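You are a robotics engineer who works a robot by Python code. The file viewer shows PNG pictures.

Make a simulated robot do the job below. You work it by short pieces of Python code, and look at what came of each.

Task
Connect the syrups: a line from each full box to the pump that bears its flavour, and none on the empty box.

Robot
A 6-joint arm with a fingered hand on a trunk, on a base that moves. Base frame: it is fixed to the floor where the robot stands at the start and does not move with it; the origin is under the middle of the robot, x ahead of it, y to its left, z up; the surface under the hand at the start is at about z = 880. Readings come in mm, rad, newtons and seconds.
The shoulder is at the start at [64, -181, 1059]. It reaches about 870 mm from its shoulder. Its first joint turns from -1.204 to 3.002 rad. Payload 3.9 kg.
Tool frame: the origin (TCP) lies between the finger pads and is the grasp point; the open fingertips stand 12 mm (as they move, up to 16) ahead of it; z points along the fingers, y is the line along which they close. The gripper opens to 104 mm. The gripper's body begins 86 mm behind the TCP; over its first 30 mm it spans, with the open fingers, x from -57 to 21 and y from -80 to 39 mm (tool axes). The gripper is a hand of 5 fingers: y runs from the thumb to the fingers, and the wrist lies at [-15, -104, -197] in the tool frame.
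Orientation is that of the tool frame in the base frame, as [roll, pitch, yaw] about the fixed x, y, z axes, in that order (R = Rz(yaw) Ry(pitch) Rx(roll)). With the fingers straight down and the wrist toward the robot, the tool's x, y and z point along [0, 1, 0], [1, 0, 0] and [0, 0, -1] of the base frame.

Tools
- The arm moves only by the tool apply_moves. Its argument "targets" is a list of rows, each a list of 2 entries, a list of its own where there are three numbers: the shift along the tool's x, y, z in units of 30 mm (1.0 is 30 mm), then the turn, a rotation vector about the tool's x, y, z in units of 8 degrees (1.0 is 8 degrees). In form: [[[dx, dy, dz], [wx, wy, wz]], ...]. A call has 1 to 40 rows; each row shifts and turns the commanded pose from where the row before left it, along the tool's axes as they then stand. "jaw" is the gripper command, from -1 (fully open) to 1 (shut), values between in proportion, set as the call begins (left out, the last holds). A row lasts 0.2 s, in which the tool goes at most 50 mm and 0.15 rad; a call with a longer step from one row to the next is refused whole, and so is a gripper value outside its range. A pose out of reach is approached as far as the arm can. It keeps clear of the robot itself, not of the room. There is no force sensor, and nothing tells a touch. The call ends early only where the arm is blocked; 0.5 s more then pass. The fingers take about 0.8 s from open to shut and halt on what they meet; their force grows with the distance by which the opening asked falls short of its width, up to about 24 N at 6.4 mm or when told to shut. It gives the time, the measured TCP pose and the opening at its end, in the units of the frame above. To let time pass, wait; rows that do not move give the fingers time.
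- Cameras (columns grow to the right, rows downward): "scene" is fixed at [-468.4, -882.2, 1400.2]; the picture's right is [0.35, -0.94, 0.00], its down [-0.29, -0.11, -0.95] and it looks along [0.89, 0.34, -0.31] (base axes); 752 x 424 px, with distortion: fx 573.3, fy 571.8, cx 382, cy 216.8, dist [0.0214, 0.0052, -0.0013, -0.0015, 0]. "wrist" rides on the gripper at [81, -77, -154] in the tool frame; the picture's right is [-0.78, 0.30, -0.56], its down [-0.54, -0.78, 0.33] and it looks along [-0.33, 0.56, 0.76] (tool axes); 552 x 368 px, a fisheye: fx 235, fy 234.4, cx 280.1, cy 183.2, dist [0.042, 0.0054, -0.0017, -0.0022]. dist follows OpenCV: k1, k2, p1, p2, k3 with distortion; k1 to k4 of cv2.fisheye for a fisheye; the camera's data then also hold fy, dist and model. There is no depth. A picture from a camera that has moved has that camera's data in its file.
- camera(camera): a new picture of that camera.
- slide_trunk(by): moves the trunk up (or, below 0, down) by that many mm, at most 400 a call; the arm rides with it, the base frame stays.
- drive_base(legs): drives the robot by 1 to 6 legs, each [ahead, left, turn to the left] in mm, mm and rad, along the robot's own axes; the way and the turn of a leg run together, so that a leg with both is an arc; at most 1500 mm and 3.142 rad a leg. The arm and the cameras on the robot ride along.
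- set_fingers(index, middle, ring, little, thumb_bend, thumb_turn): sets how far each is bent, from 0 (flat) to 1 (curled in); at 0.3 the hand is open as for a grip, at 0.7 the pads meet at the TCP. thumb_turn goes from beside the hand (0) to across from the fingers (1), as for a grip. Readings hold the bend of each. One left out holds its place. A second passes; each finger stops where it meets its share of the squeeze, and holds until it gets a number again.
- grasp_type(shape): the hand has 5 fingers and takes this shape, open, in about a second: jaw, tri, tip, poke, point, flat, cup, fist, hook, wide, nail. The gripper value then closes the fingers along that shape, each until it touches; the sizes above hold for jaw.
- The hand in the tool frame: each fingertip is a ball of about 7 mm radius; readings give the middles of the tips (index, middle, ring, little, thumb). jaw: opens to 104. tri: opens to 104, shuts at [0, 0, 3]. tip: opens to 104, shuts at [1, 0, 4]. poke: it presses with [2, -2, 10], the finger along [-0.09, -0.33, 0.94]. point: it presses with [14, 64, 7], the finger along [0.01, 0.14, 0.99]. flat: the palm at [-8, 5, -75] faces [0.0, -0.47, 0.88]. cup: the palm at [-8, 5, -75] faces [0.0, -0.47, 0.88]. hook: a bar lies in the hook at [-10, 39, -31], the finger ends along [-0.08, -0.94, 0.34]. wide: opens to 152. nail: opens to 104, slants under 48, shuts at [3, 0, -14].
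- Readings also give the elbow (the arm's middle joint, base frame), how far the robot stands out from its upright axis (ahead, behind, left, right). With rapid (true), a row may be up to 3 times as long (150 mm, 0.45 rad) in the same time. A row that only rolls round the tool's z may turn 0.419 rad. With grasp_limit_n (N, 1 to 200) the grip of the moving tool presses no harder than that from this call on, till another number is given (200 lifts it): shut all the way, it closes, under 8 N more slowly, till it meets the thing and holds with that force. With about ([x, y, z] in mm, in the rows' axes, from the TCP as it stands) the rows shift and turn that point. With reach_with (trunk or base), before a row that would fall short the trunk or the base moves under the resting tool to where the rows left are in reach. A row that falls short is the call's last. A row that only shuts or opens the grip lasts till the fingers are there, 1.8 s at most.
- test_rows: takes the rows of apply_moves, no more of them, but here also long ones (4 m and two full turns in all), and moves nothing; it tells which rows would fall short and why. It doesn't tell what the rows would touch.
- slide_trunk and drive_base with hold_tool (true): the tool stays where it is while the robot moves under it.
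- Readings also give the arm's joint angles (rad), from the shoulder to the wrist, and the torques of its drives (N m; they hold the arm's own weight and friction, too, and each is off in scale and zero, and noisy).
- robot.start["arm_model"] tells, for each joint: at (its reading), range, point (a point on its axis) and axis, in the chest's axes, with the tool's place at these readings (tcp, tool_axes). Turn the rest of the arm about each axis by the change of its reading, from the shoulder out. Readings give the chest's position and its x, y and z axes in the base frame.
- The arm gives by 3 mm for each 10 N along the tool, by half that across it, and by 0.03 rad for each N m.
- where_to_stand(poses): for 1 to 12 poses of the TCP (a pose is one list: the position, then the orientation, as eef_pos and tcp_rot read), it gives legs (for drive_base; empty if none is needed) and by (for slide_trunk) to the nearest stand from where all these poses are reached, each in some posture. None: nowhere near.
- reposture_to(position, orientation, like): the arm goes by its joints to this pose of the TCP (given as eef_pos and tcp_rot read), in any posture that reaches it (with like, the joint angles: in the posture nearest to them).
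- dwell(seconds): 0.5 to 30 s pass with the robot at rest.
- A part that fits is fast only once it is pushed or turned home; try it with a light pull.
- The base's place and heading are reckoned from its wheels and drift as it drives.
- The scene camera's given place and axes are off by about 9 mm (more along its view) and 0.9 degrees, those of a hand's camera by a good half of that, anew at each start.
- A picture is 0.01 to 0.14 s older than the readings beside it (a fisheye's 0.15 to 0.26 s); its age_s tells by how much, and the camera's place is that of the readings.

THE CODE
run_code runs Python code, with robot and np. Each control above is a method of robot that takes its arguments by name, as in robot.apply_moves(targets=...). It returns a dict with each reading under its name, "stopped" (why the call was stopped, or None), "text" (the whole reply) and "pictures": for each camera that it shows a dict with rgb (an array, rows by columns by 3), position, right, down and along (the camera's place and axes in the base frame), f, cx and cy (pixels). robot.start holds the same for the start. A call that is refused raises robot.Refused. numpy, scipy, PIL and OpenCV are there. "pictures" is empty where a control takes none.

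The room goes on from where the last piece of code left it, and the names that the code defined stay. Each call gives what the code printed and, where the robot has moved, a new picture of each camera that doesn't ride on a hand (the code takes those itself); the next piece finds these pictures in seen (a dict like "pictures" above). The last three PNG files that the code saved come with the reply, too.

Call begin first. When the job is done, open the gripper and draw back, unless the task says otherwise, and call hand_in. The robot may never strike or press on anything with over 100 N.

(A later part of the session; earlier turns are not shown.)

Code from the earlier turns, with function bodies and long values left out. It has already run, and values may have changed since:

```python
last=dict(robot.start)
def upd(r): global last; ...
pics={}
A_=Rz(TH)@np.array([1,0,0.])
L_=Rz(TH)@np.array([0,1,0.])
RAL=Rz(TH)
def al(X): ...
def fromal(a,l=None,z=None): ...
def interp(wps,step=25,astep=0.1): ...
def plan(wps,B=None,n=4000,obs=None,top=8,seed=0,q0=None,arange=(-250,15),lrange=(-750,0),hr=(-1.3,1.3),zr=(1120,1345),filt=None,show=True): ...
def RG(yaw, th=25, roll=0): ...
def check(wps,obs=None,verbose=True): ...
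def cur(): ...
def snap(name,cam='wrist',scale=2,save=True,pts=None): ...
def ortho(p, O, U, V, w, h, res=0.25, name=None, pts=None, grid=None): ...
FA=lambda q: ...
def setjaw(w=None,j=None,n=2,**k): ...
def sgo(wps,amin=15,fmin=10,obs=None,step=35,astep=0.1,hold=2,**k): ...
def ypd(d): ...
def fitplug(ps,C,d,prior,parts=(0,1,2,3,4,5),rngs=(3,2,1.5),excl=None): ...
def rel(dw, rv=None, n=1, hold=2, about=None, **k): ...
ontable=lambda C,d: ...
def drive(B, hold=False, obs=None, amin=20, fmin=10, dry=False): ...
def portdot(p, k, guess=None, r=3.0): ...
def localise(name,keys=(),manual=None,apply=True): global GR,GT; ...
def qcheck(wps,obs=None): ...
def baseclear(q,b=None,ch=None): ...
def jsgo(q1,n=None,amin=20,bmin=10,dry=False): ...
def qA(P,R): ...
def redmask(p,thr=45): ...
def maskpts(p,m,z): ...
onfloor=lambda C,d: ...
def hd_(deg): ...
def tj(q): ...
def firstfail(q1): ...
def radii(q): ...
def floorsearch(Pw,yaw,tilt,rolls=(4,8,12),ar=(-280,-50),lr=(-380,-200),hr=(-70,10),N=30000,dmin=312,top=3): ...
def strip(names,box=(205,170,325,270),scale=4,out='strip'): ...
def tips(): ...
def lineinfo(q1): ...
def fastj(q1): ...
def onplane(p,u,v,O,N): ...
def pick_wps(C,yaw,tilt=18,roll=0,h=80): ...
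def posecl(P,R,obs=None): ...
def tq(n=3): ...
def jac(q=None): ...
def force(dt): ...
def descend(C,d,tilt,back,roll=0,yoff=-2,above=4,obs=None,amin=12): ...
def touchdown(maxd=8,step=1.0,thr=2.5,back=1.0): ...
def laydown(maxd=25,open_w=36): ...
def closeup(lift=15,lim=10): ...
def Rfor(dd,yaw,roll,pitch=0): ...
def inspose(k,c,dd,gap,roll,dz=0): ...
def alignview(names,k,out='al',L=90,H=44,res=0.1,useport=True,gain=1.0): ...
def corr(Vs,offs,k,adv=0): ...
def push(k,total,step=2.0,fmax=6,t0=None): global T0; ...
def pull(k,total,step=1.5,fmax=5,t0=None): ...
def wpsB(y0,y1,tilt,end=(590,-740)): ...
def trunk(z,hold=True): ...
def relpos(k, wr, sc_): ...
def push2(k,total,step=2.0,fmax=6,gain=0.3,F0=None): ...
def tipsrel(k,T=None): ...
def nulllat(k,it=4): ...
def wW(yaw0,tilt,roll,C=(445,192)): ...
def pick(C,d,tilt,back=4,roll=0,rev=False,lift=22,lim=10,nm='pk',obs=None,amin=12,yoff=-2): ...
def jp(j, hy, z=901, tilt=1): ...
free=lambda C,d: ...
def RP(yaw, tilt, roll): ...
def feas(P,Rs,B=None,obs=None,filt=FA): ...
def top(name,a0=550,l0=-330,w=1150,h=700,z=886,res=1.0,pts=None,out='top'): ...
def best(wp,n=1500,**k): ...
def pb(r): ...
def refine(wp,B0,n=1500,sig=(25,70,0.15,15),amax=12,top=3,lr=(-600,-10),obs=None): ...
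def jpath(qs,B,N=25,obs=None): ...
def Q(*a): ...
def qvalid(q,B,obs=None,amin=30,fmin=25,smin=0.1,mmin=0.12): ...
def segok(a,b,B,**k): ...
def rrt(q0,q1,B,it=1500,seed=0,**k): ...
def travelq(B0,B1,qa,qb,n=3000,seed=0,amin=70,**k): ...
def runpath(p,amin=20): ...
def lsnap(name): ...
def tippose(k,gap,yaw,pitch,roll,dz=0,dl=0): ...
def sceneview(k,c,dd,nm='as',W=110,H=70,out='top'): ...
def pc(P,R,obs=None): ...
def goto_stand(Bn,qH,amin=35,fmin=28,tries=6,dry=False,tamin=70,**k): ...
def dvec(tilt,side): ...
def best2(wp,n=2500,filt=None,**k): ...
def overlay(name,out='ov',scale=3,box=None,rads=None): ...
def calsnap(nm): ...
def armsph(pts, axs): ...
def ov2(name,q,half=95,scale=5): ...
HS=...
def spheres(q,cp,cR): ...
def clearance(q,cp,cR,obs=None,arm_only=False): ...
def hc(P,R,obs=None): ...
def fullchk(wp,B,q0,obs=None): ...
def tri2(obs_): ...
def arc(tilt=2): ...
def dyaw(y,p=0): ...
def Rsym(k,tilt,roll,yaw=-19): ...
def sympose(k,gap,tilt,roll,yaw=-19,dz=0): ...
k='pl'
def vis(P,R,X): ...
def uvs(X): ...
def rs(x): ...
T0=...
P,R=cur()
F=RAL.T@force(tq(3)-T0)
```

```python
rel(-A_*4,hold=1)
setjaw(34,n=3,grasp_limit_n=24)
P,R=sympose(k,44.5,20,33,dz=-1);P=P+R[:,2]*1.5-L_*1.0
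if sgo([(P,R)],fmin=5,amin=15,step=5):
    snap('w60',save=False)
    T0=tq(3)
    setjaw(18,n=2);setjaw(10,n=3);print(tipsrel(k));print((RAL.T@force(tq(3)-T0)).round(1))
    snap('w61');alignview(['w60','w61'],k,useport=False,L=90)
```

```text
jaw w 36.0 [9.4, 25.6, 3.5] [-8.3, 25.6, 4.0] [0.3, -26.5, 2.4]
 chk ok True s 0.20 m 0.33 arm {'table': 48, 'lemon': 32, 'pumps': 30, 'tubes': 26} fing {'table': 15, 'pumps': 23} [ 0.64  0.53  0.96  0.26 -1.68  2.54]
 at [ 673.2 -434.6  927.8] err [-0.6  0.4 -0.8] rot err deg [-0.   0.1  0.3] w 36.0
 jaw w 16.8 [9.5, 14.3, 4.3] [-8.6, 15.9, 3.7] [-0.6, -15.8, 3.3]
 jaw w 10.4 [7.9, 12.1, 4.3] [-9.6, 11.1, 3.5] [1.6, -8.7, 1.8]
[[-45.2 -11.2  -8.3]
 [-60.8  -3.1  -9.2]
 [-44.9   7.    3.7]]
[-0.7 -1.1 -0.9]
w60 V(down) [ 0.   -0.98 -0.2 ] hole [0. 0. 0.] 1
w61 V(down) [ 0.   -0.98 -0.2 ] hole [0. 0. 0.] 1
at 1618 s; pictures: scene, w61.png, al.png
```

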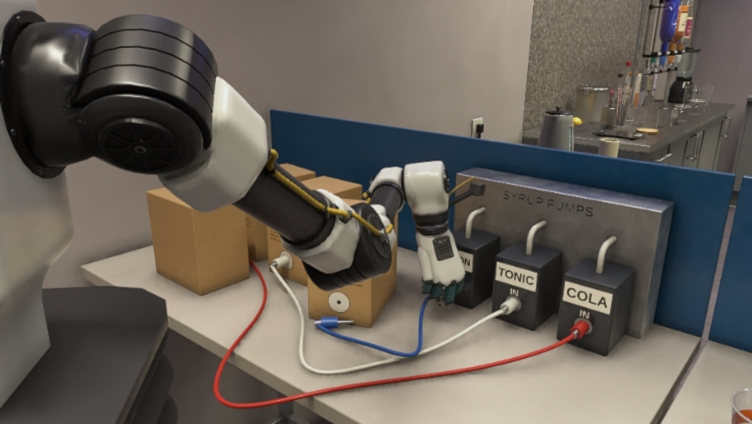

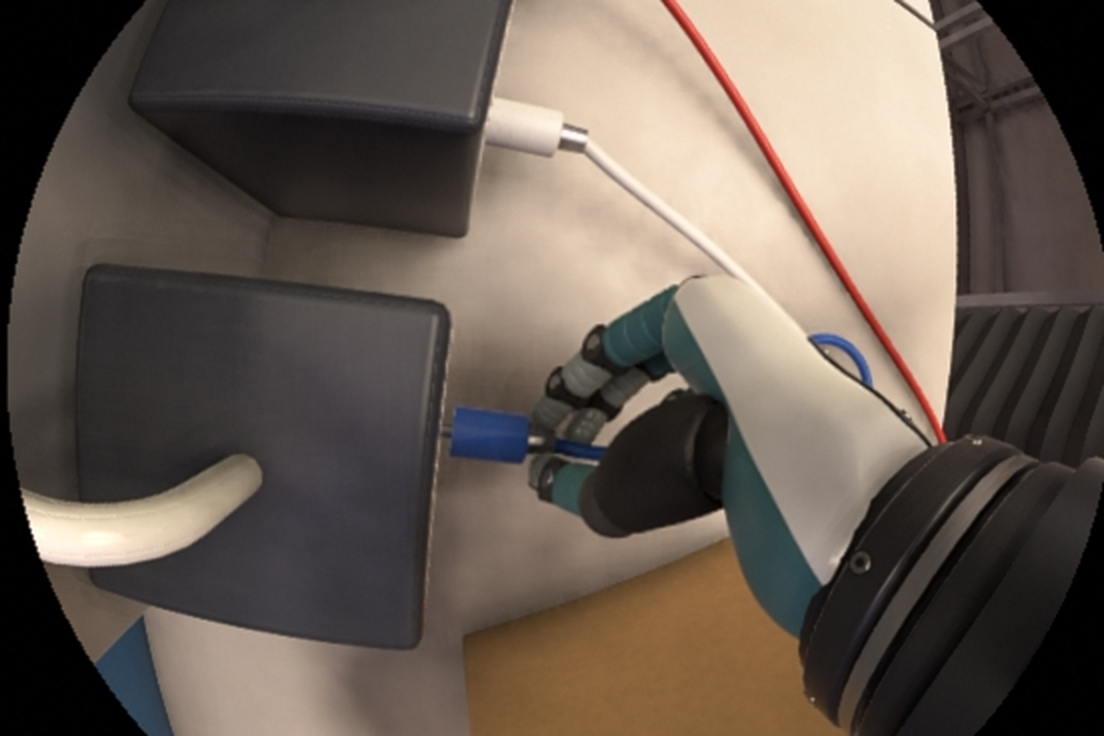

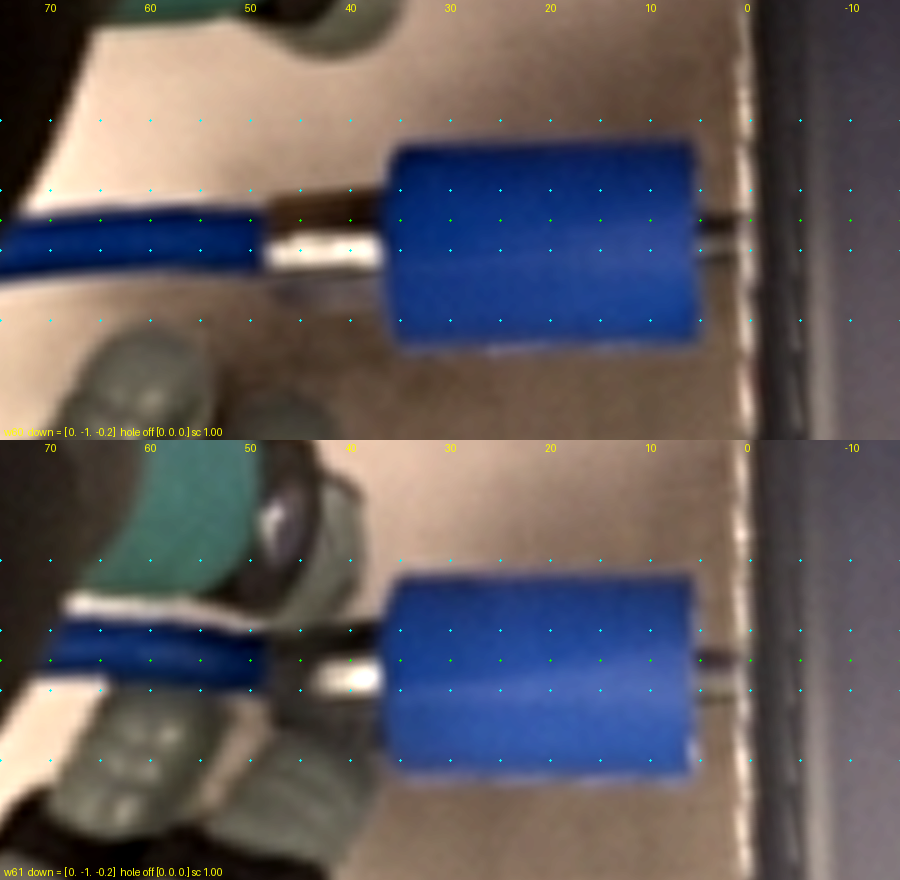

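```python
rel(-L_*0.5,hold=1)
push2(k,21,step=1.5,fmax=16.5,gain=0.08)
print(tipsrel(k));snap('w62');alignview(['w62'],k,useport=False,L=90)
```

```text
push 1.5 F [-1.  -0.6 -0.7] tcp-port [-47.5   0.2   0.2] w 7.4
  push 3.0 F [-1.2 -0.6 -0.4] tcp-port [-45.5  -0.2  -1.3] w 7.3
  push 4.5 F [-1.9 -0.3 -0.5] tcp-port [-45.9  -0.1  -0.2] w 7.3
  push 6.0 F [-2.5 -0.4 -2. ] tcp-port [-45.5  -0.2   0.1] w 7.3
  push 7.5 F [-4.  -0.3 -1.6] tcp-port [-44.3  -0.8   0. ] w 7.3
  push 9.0 F [-5.4 -0.6 -2.7] tcp-port [-44.2  -0.7  -1.1] w 7.4
  push 10.5 F [-6.5 -0.4 -2. ] tcp-port [-41.7  -2.5  -0.7] w 7.4
  push 12.0 F [-7.  -0.5 -2.4] tcp-port [-41.3  -2.2  -2.1] w 7.4
  push 13.5 F [-5.3 -1.2 -2.3] tcp-port [-39.2  -2.1  -0.6] w 7.3
  push 15.0 F [-5.4 -1.2 -1.3] tcp-port [-37.2  -1.3  -0.9] w 7.3
  push 16.5 F [-6.3 -0.6 -0.3] tcp-port [-35.9  -1.7  -1.4] w 7.3
  push 18.0 F [-6.4 -1.1 -1.7] tcp-port [-34.9  -0.7  -1.9] w 7.3
  push 19.5 F [-6.9 -1.3 -2.1] tcp-port [-33.2  -1.4  -1.2] w 7.3
  push 21.0 F [-7.3 -1.1 -1. ] tcp-port [-32.2  -0.6  -1.5] w 7.3
[[-27.  -12.6 -11.4]
 [-43.2  -5.2 -12.8]
 [-35.7  12.1   1.3]]
w62 V(down) [-0.   -0.98 -0.19] hole [0. 0. 0.] 1
at 1635 s; pictures: scene, w62.png, al.png
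```

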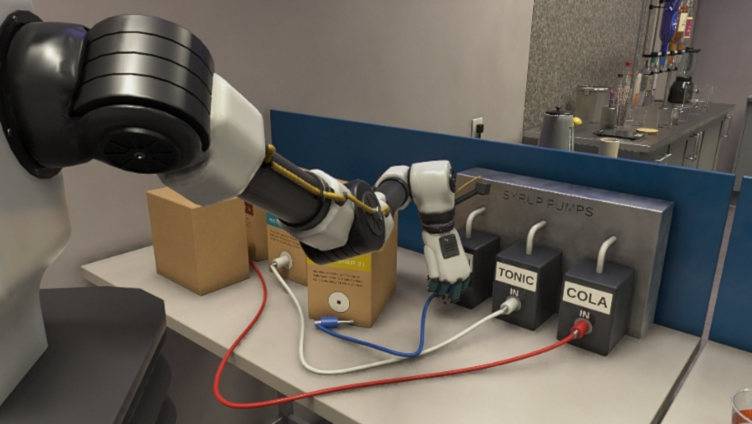

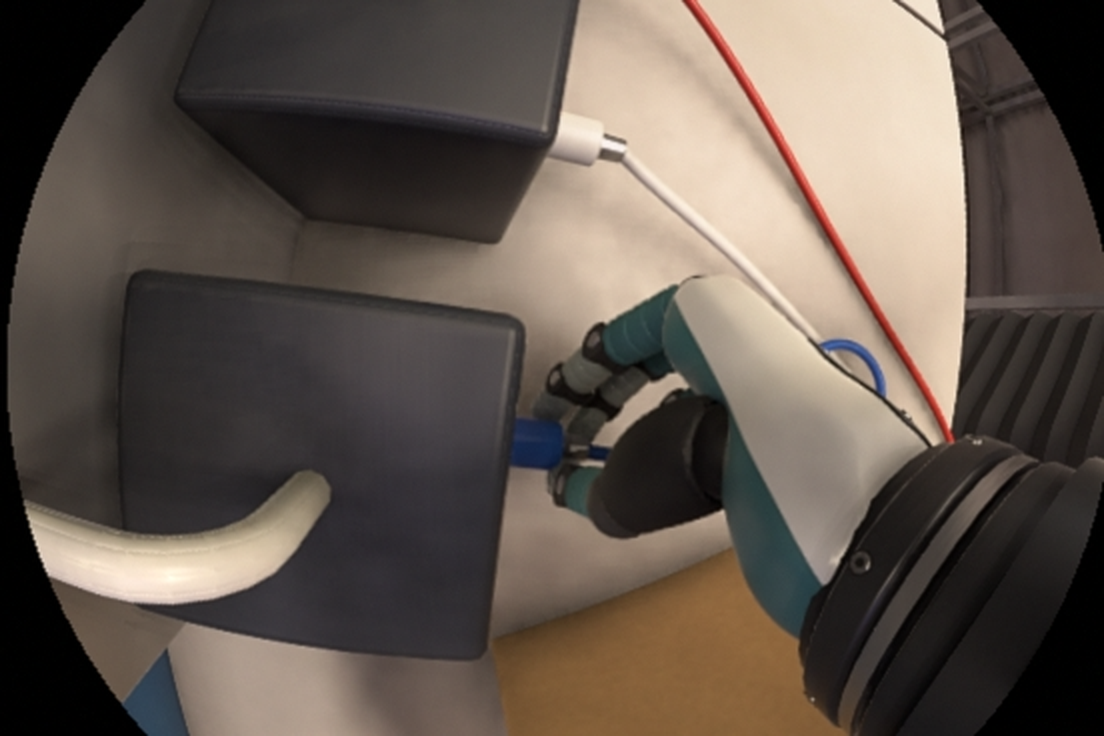

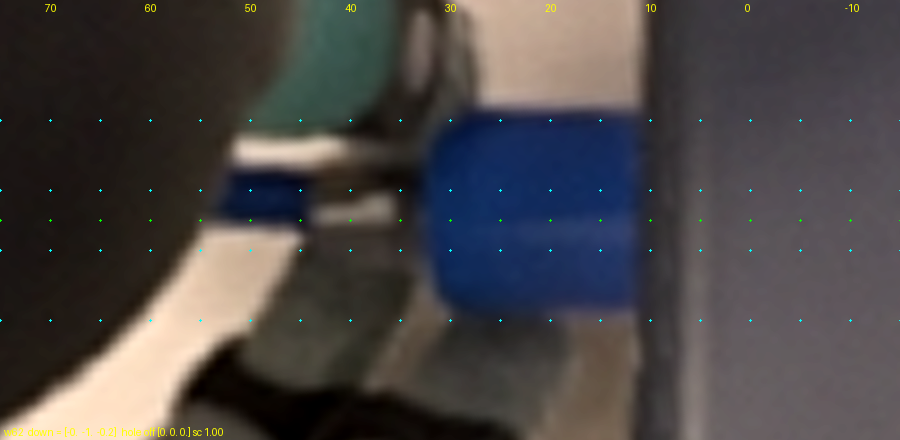

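```python
rel(-A_*7,hold=1)
setjaw(34,n=3,grasp_limit_n=24)
P,R=sympose(k,60,24,33,dz=-1)
if sgo([(P,R)],fmin=5,amin=15,step=10):
    snap('w63');alignview(['w63'],k,useport=False,L=90)
```

```text
jaw w 35.6 [7.4, 25.1, 3.9] [-9.3, 24.6, 3.9] [0.6, -26.0, 3.1]
 chk ok True s 0.18 m 0.29 arm {'table': 49, 'lemon': 26, 'pumps': 23, 'tubes': 22} fing {'table': 18, 'pumps': 18} [ 0.53  0.53  1.14  0.24 -1.72  2.66]
 at [ 658.  -433.1  929.6] err [0.4 1.3 0. ] rot err deg [ 0.1  0.2 -0. ] w 35.6
w63 V(down) [ 0.   -0.98 -0.18] hole [0. 0. 0.] 1
at 1638 s; pictures: scene, w63.png, al.png
```

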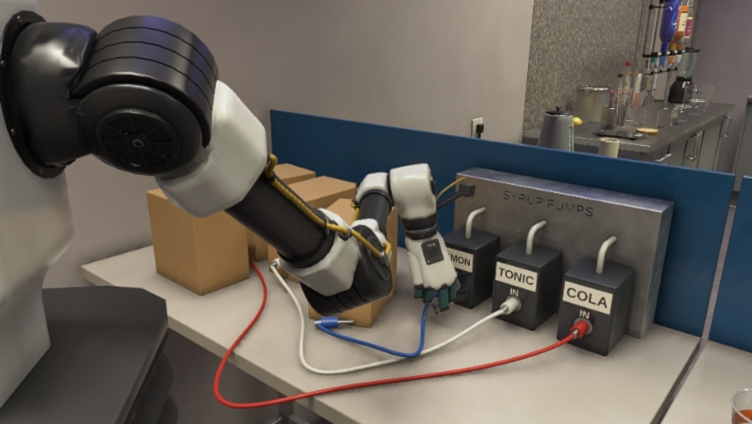

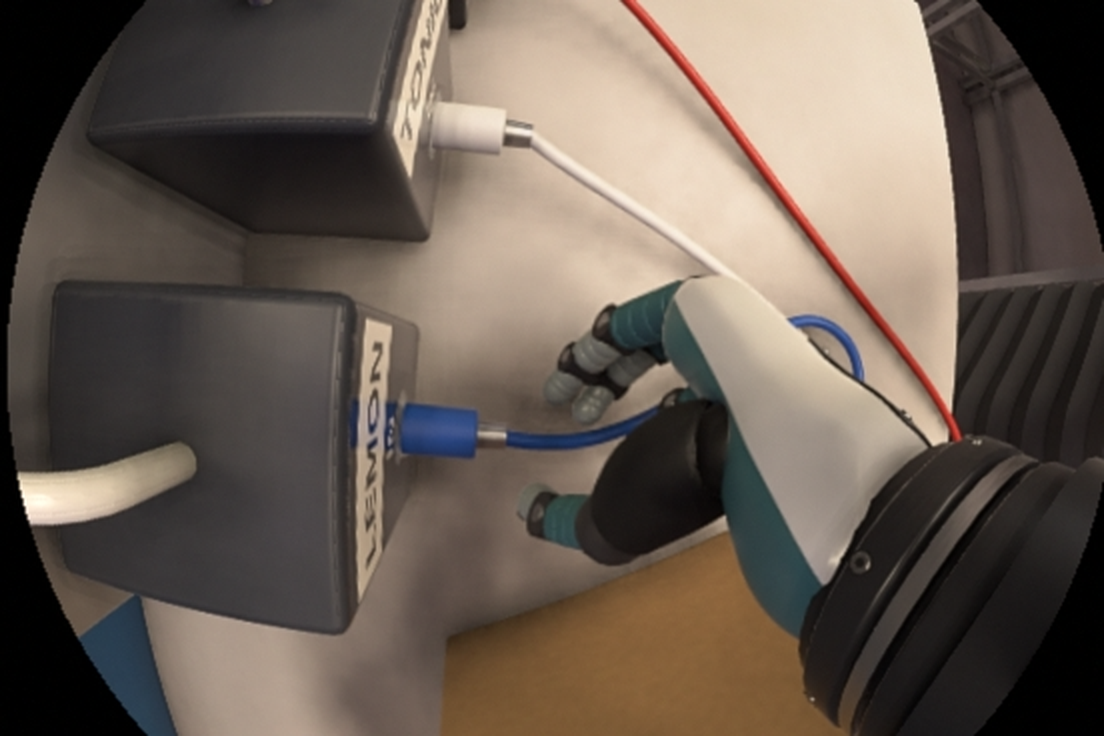

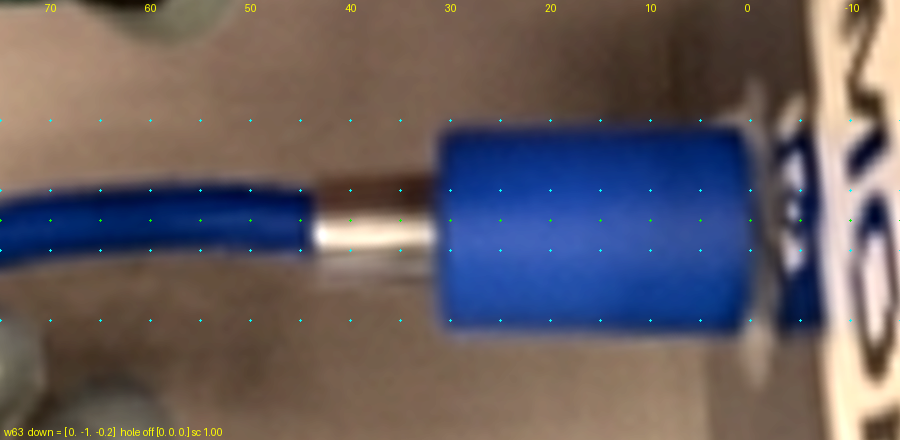

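```python
P,R=sympose(k,39.5,23,33,dz=-1);P=P+R[:,2]*0.8-L_*1.0
if sgo([(P,R)],fmin=5,amin=15,step=8):
    T0=tq(3)
    setjaw(16,n=2,grasp_limit_n=24);setjaw(j=1,n=3);print(tipsrel(k));F=RAL.T@force(tq(3)-T0);print(F.round(1))
    snap('w64');alignview(['w63'],'pt',useport=False,L=90,out='cmp');alignview(['w64'],k,useport=False,L=90)
```

```text
chk ok True s 0.24 m 0.29 arm {'table': 49, 'lemon': 25, 'pumps': 38, 'tubes': 40} fing {'table': 19, 'pumps': 27} [ 0.63  0.52  0.98  0.22 -1.66  2.59]
 at [ 677.7 -436.3  928.8] err [-0.7 -1.2 -0.2] rot err deg [-0.2 -0.2 -0.1] w 35.6
 jaw w 15.4 [8.0, 10.2, 2.4] [-8.6, 11.9, 1.9] [0.6, -10.3, 0.9]
 jaw w 6.3 [8.9, 9.7, 4.5] [-9.6, 11.1, 3.7] [0.0, -10.2, 2.1]
[[-40.6 -12.7  -6.2]
 [-57.5  -5.6  -9.4]
 [-42.8   6.3   4.5]]
[-1.6 -1.6  1.3]
w63 V(down) [-0.   -0.9   0.44] hole [0. 0. 0.] 1
w64 V(down) [ 0.   -0.98 -0.19] hole [0. 0. 0.] 1
at 1646 s; pictures: scene, w64.png, cmp.png, al.png
```

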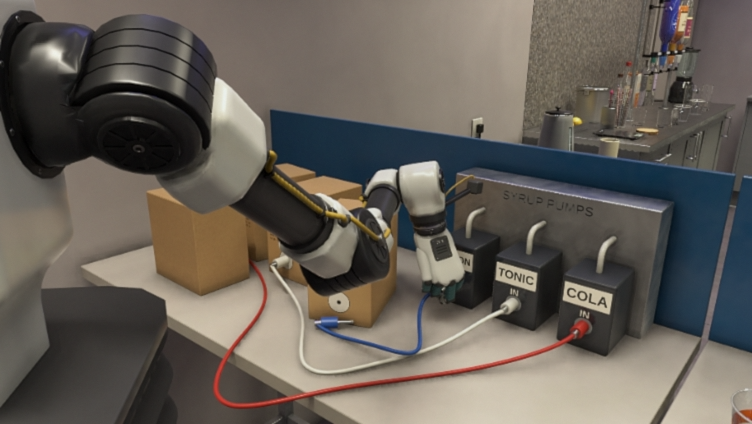

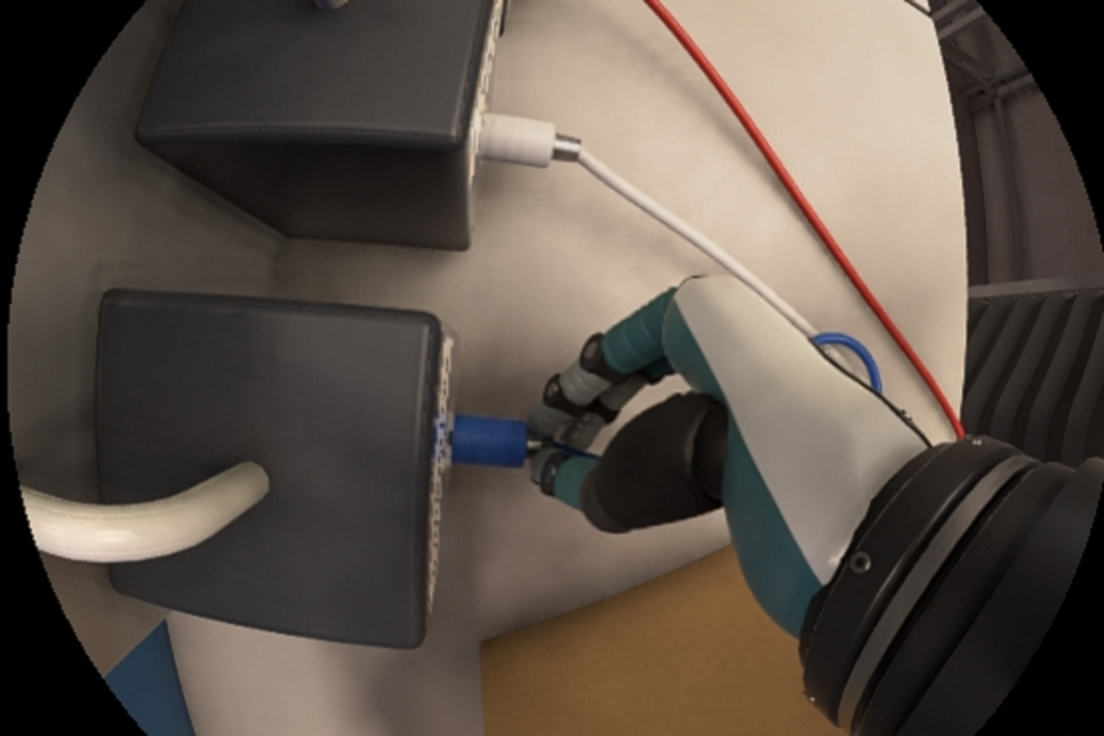

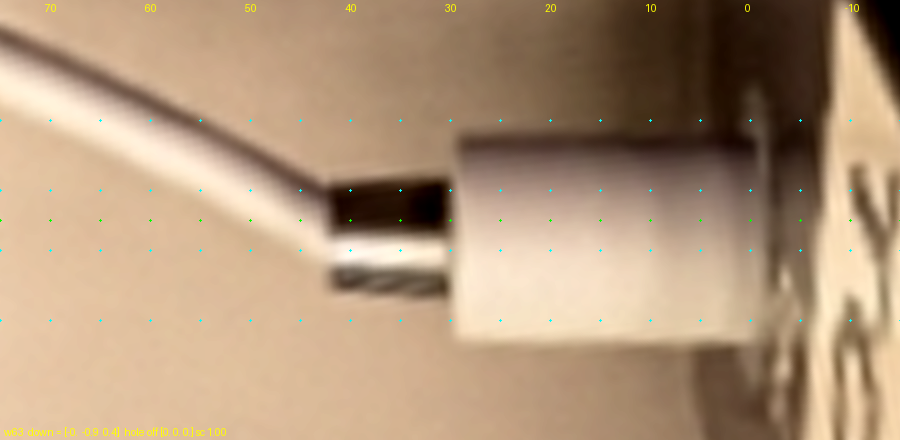

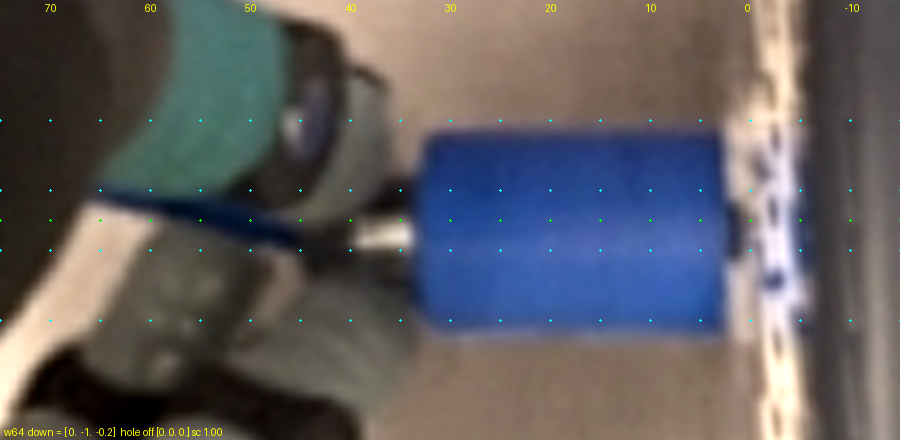

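```python
push2(k,13.5,step=1.5,fmax=16,gain=0.15,F0=F)
print(tipsrel(k));snap('w65');alignview(['w65'],k,useport=False,L=90)
```

```text
push 1.5 F [-4.3 -1.7  0.9] tcp-port [-45.9  -2.9   2.9] w 0.9
  push 3.0 F [-6.  -1.3  2.5] tcp-port [-46.   -3.2   3.4] w 0.2
  push 4.5 F [-7.7 -1.5  1.5] tcp-port [-45.1  -3.2   2.5] w 0.2
  push 6.0 F [-8.6 -1.1  1.7] tcp-port [-44.8  -3.3   2.5] w 0.2
  push 7.5 F [-9.8 -0.9  1.3] tcp-port [-44.6  -3.9   2.7] w 0.2
  push 9.0 F [-11.2  -0.8   0.8] tcp-port [-43.2  -3.8   3.4] w 0.2
  push 10.5 F [-12.5  -0.7   0.6] tcp-port [-42.6  -4.1   3.3] w 0.2
  push 12.0 F [-13.4  -0.8   1.1] tcp-port [-41.4  -4.1   1.9] w 0.2
  push 13.5 F [-15.3  -0.6   0.7] tcp-port [-40.9  -4.3   2. ] w 0.2
[[-33.8 -12.8  -4.3]
 [-48.5  -5.9  -9.5]
 [-39.4   5.1   3.4]]
w65 V(down) [-0.   -0.98 -0.19] hole [0. 0. 0.] 1
at 1658 s; pictures: scene, w65.png, al.png
```

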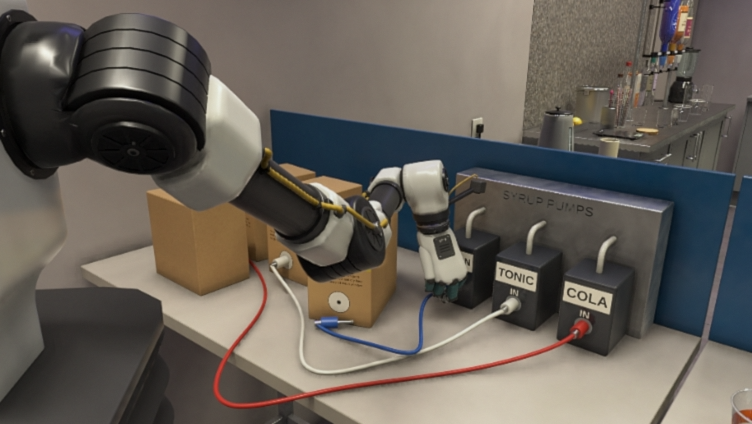

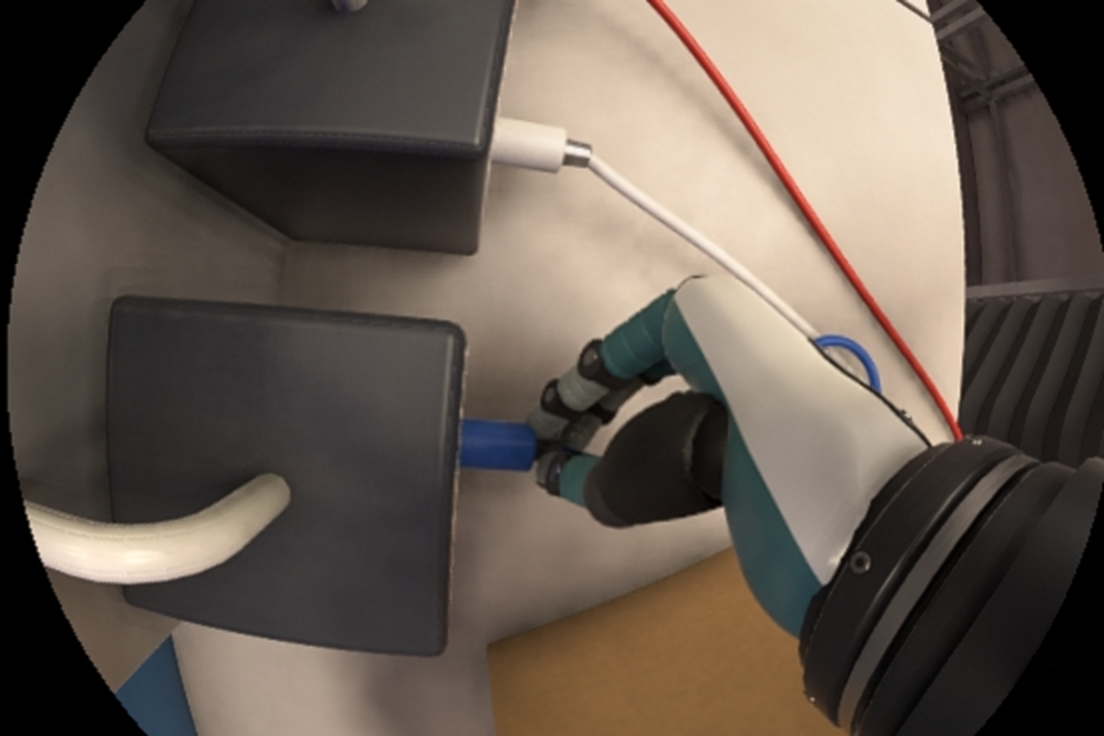

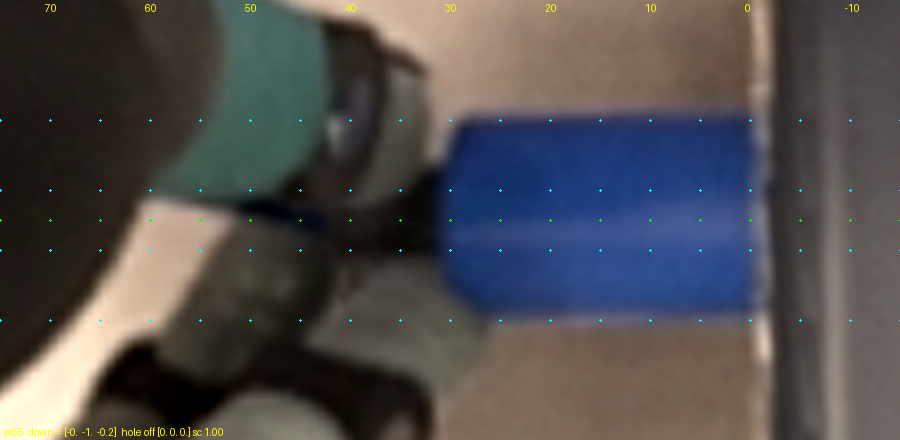

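```python
push2(k,3,step=1.5,fmax=17,gain=0.1)
rel(-A_*12,n=3,hold=1);print((RAL.T@force(tq(3)-T0)).round(1))
setjaw(40,n=3,grasp_limit_n=10)
P,R=sympose(k,40,23,33,dz=0)
sgo([(P,R)],fmin=5,amin=15,step=8)
snap('w66');alignview(['w64','w66'],k,useport=False,L=90)
```

```text
push 1.5 F [-16.6  -1.2   0.3] tcp-port [-41.6  -4.2   3. ] w 0.2
  push 3.0 F [-18.2  -1.4  -0.8] tcp-port [-41.1  -4.3   3.3] w 0.2
[-2.6 -2.9  1.3]
 jaw w 40.7 [9.2, 27.5, 3.6] [-9.6, 27.2, 4.0] [0.1, -28.1, 2.8]
 chk ok True s 0.23 m 0.34 arm {'table': 50, 'lemon': 30, 'pumps': 32, 'tubes': 36} fing {'table': 18, 'pumps': 22} [ 0.63  0.52  0.98  0.23 -1.67  2.59]
 at [ 676.8 -434.6  929.7] err [-0.8 -0.1 -0.9] rot err deg [ 0.2  0.2 -0. ] w 40.7
w64 V(down) [ 0.   -0.98 -0.19] hole [0. 0. 0.] 1
w66 V(down) [ 0.   -0.98 -0.17] hole [0. 0. 0.] 1
at 1665 s; pictures: scene, w66.png, al.png
```

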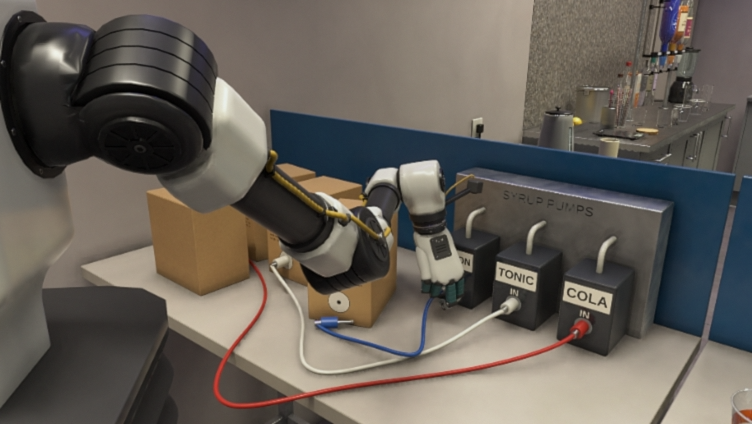

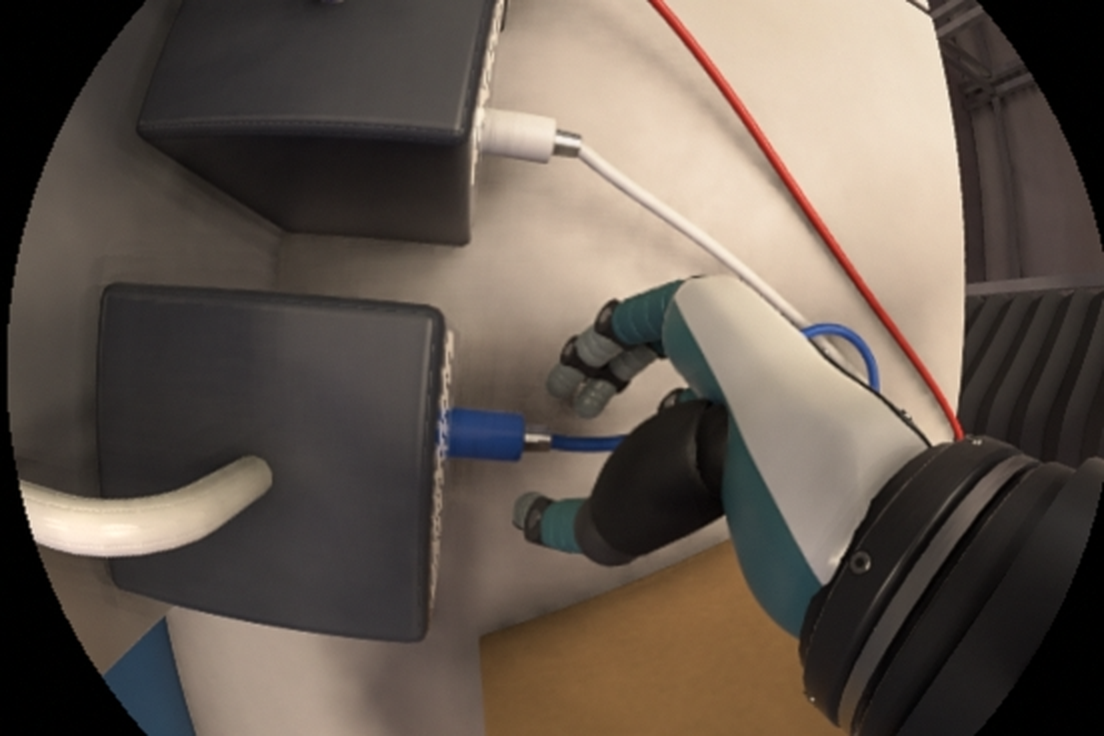

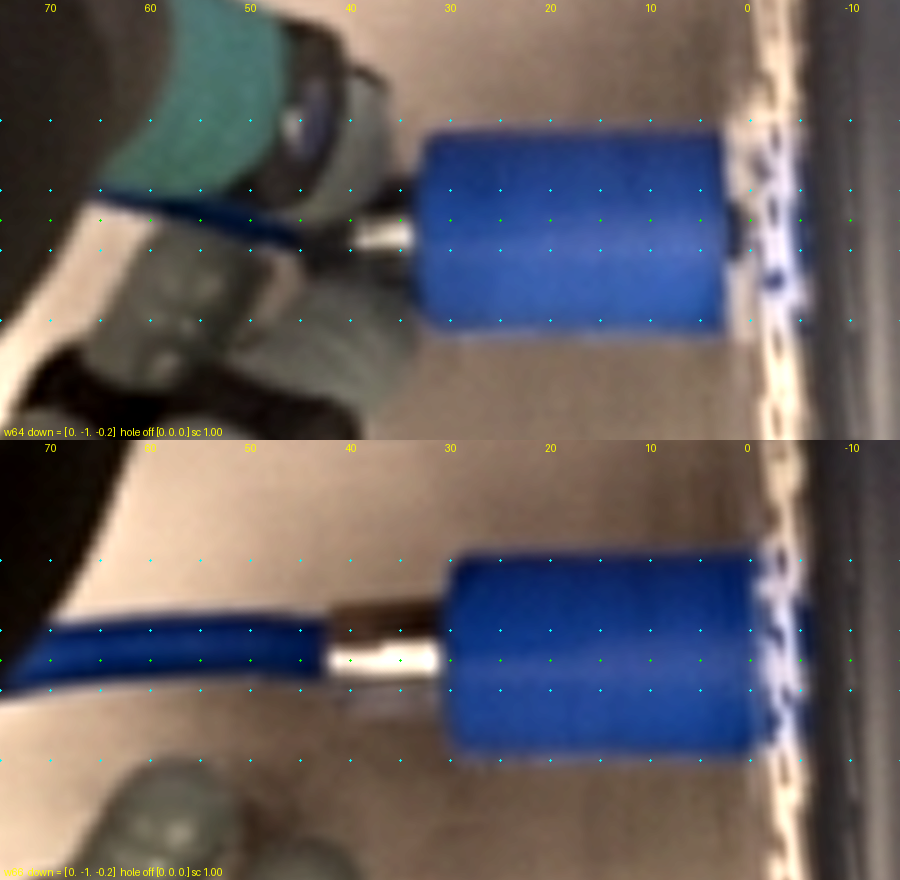

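```python
setjaw(48,n=2)
P,R=cur()
wps=[(P-R[:,2]*35-A_*6,R),(fromal(620,-480,990),RG(0,15,30)),(fromal(500,-470,1000),RG(30,10,20)),(fromal(450,-440,1000),RG(50,5,8))]
print([int(hc(P_,R_)[0]) for P_,R_ in interp([cur()]+wps)])
if sgo(wps,fmin=10,amin=20,step=30):
    lsnap('w67')
```

```text
jaw w 48.8 [8.8, 31.7, 3.8] [-7.9, 33.7, 4.3] [-0.3, -33.5, 3.1]
[36, 45, 57, 70, 77, 85, 94, 86, 76, 70, 69, 74, 83, 85, 89, 93, 95, 91]
 IK FAIL at [ 475. -455. 1000.] [-0.04  0.67  0.    2.16  0.27 -2.01  1.94]
 chk ok False s 0.10 m 0.00 arm {'table': 51, 'lemon': 31, 'pumps': 37, 'tubes': 40} fing {'table': 15, 'pumps': 27} [-0.06  0.74  2.16  0.37 -2.01  2.05]
NOT MOVED
at 1665 s; pictures: scene
```

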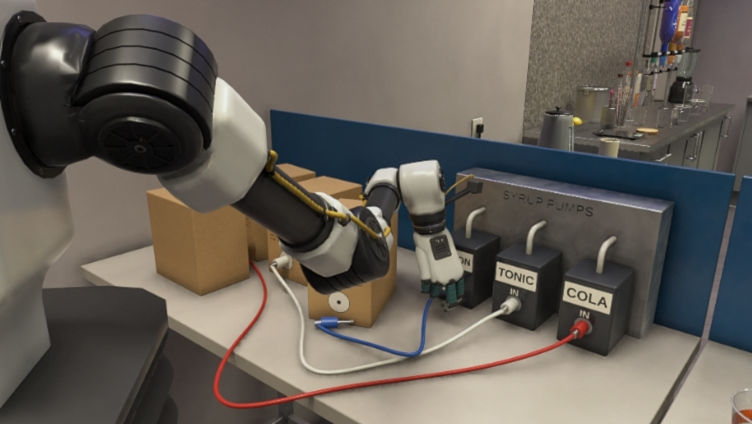

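```python
wps=[(P-R[:,2]*35-A_*6,R),(fromal(620,-480,975),RG(5,15,28)),(fromal(520,-470,965),RG(45,10,14)),(fromal(460,-440,965),RG(68,7,3))]
print([int(hc(P_,R_)[0]) for P_,R_ in interp([cur()]+wps)])
if sgo(wps,fmin=10,amin=20,step=30):
    snap('w67');top('w67',520,-400,w=400,h=360,res=0.4,z=890)
```

```text
[36, 45, 57, 66, 72, 78, 83, 88, 86, 80, 73, 69, 67, 68, 63, 57, 57, 63, 72, 81, 74]
 chk ok True s 0.19 m 0.19 arm {'table': 51, 'lemon': 31, 'pumps': 37, 'tubes': 40} fing {'table': 15, 'pumps': 27} [-0.16  0.46  2.16 -0.1  -1.73  1.36]
 at [ 458.6 -438.8  964. ] err [-1.4  1.2 -1. ] rot err deg [ 0.  -0.   0.2] w 48.8
at 1671 s; pictures: scene, w67.png, top.png
```

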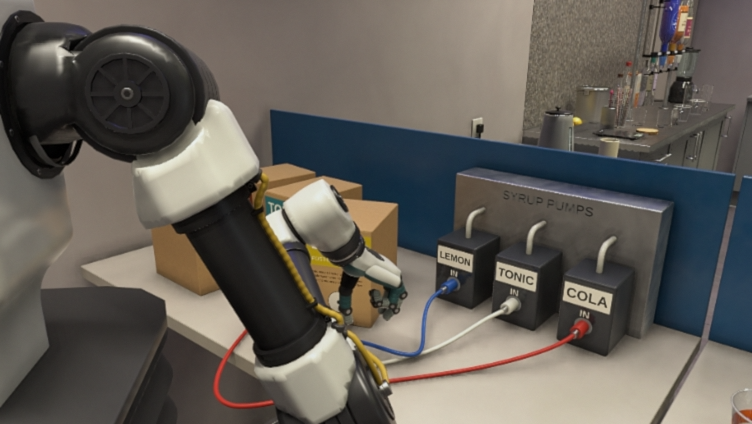

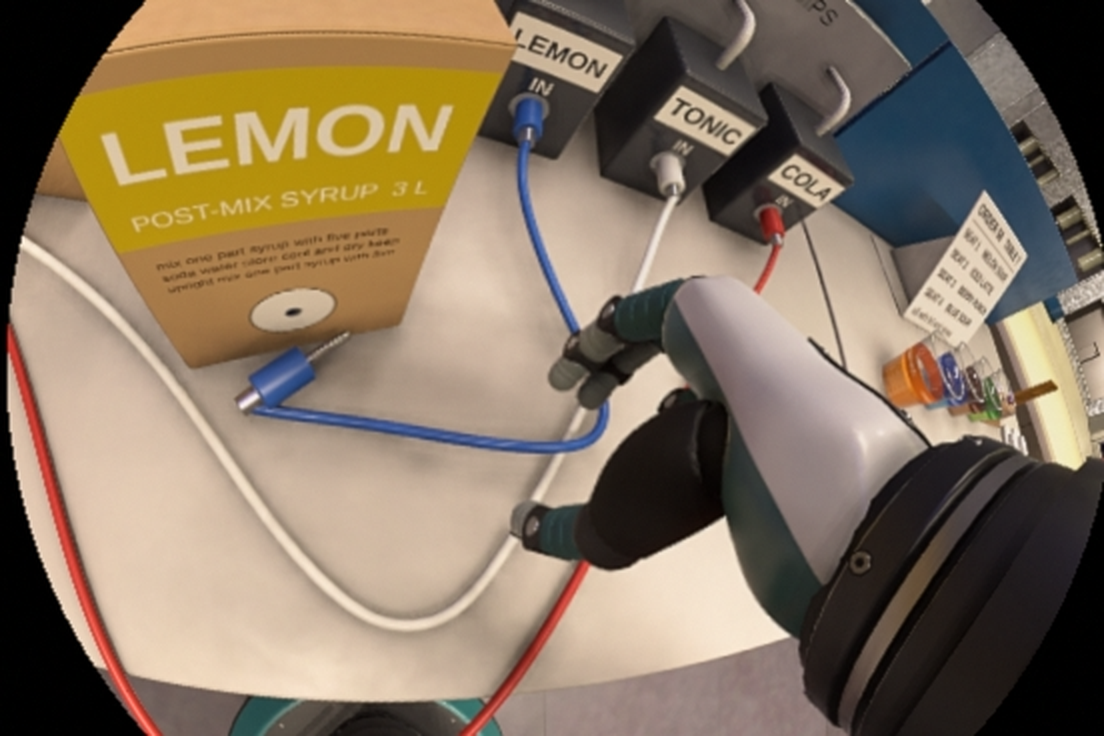

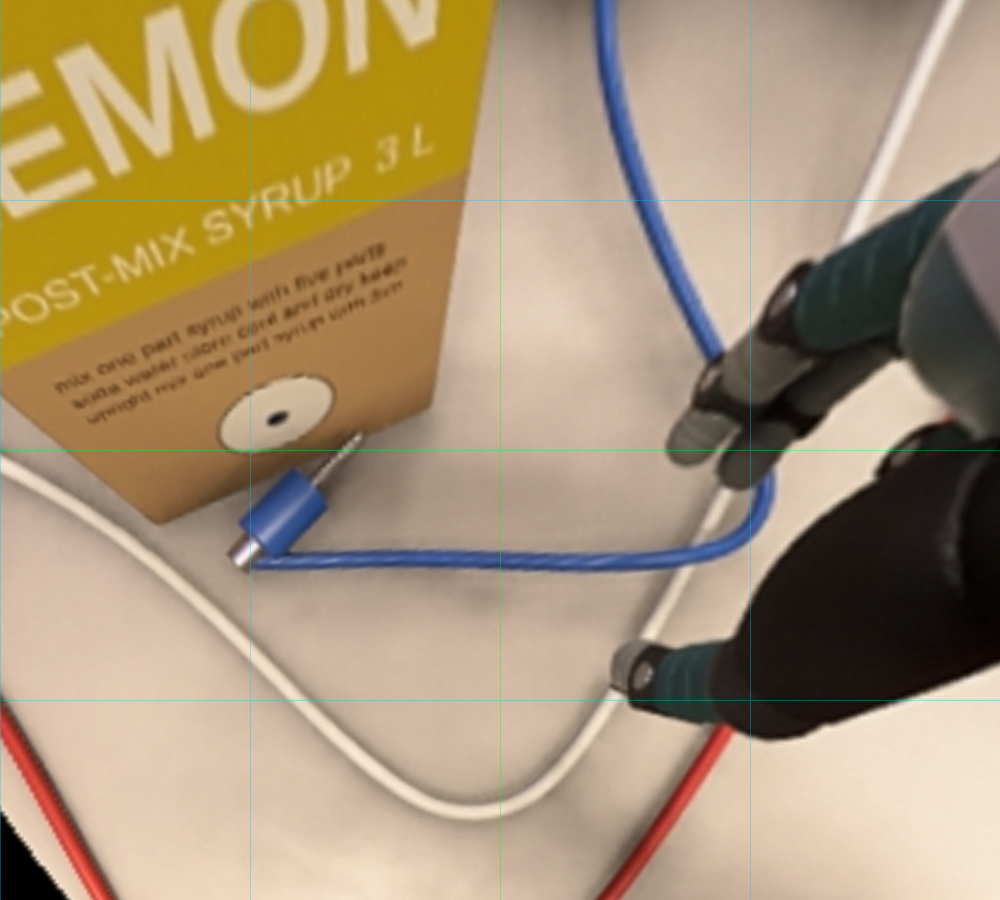

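```python
CG,dG,e=fitplug(['w67'],fromal(494,-314,892.5),dyaw(-44),ontable);print(al(CG),ypd(dG),e)
k='bl';tilt=9;c=np.array([4,-1,0.5]);dd=dvec(tilt,-1);tipT=c+dd*45
for yawp in (30,50,70):
    Pk=fromal(440,-382,894);Rk=RG(yawp,tilt,0)
    wpB=[(Pk+[0,0,35],Rk),(Pk,Rk),(Pk+[0,0,40],RG(yawp,tilt,8)),tippose(k,50,0,0,18,dz=3),tippose(k,-18,0,0,18),sympose(k,52,22,14),sympose(k,36,22,14)]
    print(yawp,[int(hc(P_,R_)[0]) for P_,R_ in interp(wpB)])
    r=best2(wpB,filt=FA)
    if r: plan(wpB,B=r[0],n=1,q0=r[1]);fullchk(wpB,r[0],r[1])
drag=[(fromal(476,-362,925),RG(90,3,0)),(fromal(476,-362,894),RG(90,3,0)),(fromal(459,-387,906),RG(90,3,0)),(fromal(456,-437,906),RG(90,3,0)),(fromal(423,-462,906),RG(90,3,0))]
print([int(hc(P_,R_)[0]) for P_,R_ in interp(drag)]);check(drag)
```

```text
[ 492.8 -313.8  892.3] (-45.7, -0.1) 0.25
30 [28, 23, 23, 24, 34, 34, 34, 34, 20, 14, 13, 14, 16, 18, 20, 23, 20]
a,l [-230.  -167.7] h 0.34 z 1345 | sc 1.19 s 0.26 m 0.36 cl 57 [ 0.1   0.68  1.49  0.02 -1.54  1.72] [ 0.37  0.57  1.26  0.04 -1.61  2.09]
   full {'lemon': (13, 32)}
50 [58, 55, 55, 50, 53, 49, 45, 42, 39, 36, 34, 20, 14, 13, 14, 16, 18, 20, 23, 20]
a,l [-250.6 -189.1] h 0.38 z 1345 | sc 1.18 s 0.24 m 0.39 cl 57 [-0.01  0.8   1.53  0.18 -1.3   1.53] [ 0.44  0.57  1.15  0.02 -1.59  2.09]
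   full {'lemon': (13, 32)}
70 [45, 45, 45, 43, 42, 46, 50, 55, 53, 48, 44, 40, 37, 34, 20, 14, 13, 14, 16, 18, 20, 23, 20]
a,l [-250.6 -189.1] h 0.38 z 1345 | sc 1.18 s 0.22 m 0.39 cl 57 [-0.17  0.95  1.58  0.38 -1.02  1.33] [ 0.44  0.57  1.15  0.02 -1.59  2.09]
   full {'lemon': (13, 32)}
[-5, -5, -5, 7, 20, 28, 39, 53, 73, 93]
 chk ok True s 0.23 m 0.29 arm {'table': 46, 'lemon': -3} fing {'table': -2, 'lemon': 1, 'apron': 31} [-0.45  0.49  2.16 -0.12 -1.32  1.16]
at 1671 s; pictures: none, as the robot has not moved
```

```python
setjaw(26,n=2)
for l_ in (-365,-380,-395,-410):
    print(l_,[(yaw,roll_,int(hc(fromal(475,l_,894),RG(yaw,3,roll_))[0])) for yaw in (90,100) for roll_ in (0,-8,-15)])
print(hc(fromal(475,-365,894),RG(90,3,0)),HS[hc(fromal(475,-365,894),RG(90,3,0))[2]])
```

```text
jaw w 24.7 [8.4, 19.8, 4.6] [-8.2, 20.3, 4.2] [1.2, -20.9, 2.8]
-365 [(90, 0, -3), (90, -8, 1), (90, -15, 6), (100, 0, -5), (100, -8, 0), (100, -15, 5)]
-380 [(90, 0, 2), (90, -8, 7), (90, -15, 12), (100, 0, 1), (100, -8, 6), (100, -15, 11)]
-395 [(90, 0, 9), (90, -8, 13), (90, -15, 18), (100, 0, 7), (100, -8, 12), (100, -15, 17)]
-410 [(90, 0, 20), (90, -8, 23), (90, -15, 26), (100, 0, 14), (100, -8, 19), (100, -15, 24)]
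(-3.4914866275648677, 'lemon', 13) [ 10.  52. -34.   9.]
at 1672 s; pictures: scene
```

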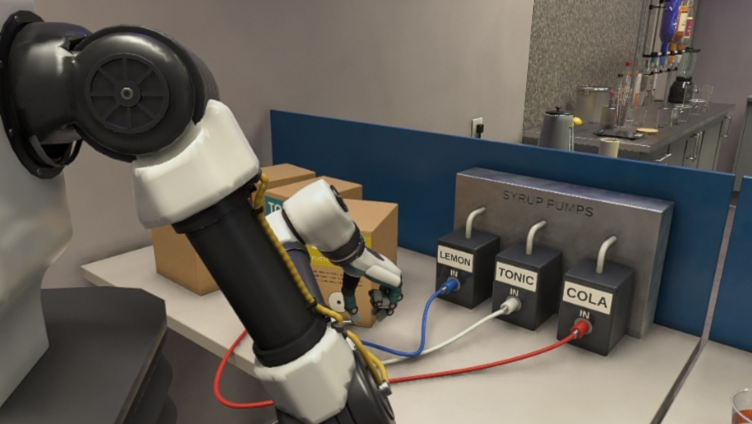

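```python
Rk=RG(88,3,-5)
if sgo([(fromal(472,-408,925),Rk)],fmin=10,amin=15,step=20):
    snap('w68');top('w68',470,-400,w=300,h=200,res=0.3,z=888)
def cablepts(nm,ls,z):
    o=[]
    for l_ in ls:
        im=ortho(pics[nm],fromal(476,l_,z),-L_,-A_,4,60,0.25).astype(float);b=(im[...,2]-im[...,0]).mean(1);w=np.clip(b-10,0,None)
        o.append(476+30-((w*np.arange(len(w))).sum()/w.sum()+0.5)*0.25 if w.sum()>0 else np.nan)
    return np.array(o)
for z in (886,890,894):print(z,cablepts('w67',(-330,-360,-380,-400),z),cablepts('w68',(-330,-360,-380,-400),z))
```

```text
chk ok True s 0.23 m 0.29 arm {'lemon': 25} fing {'table': 28, 'lemon': 32} [-0.18  0.32  2.01 -0.27 -1.36  1.01]
 at [ 473.1 -408.7  925.7] err [ 1.1 -0.7  0.7] rot err deg [-0.  -0.2 -0.1] w 24.9
886 [481.1 477.6 477.5 476.9] [491.4 476.1 477.  477.3]
890 [482.  476.6 476.4 475.9] [489.6 474.1 474.9 475.3]
894 [482.8 475.6 475.4 474.9] [487.2 472.1 472.9 473.2]
at 1674 s; pictures: scene, w68.png, top.png
```

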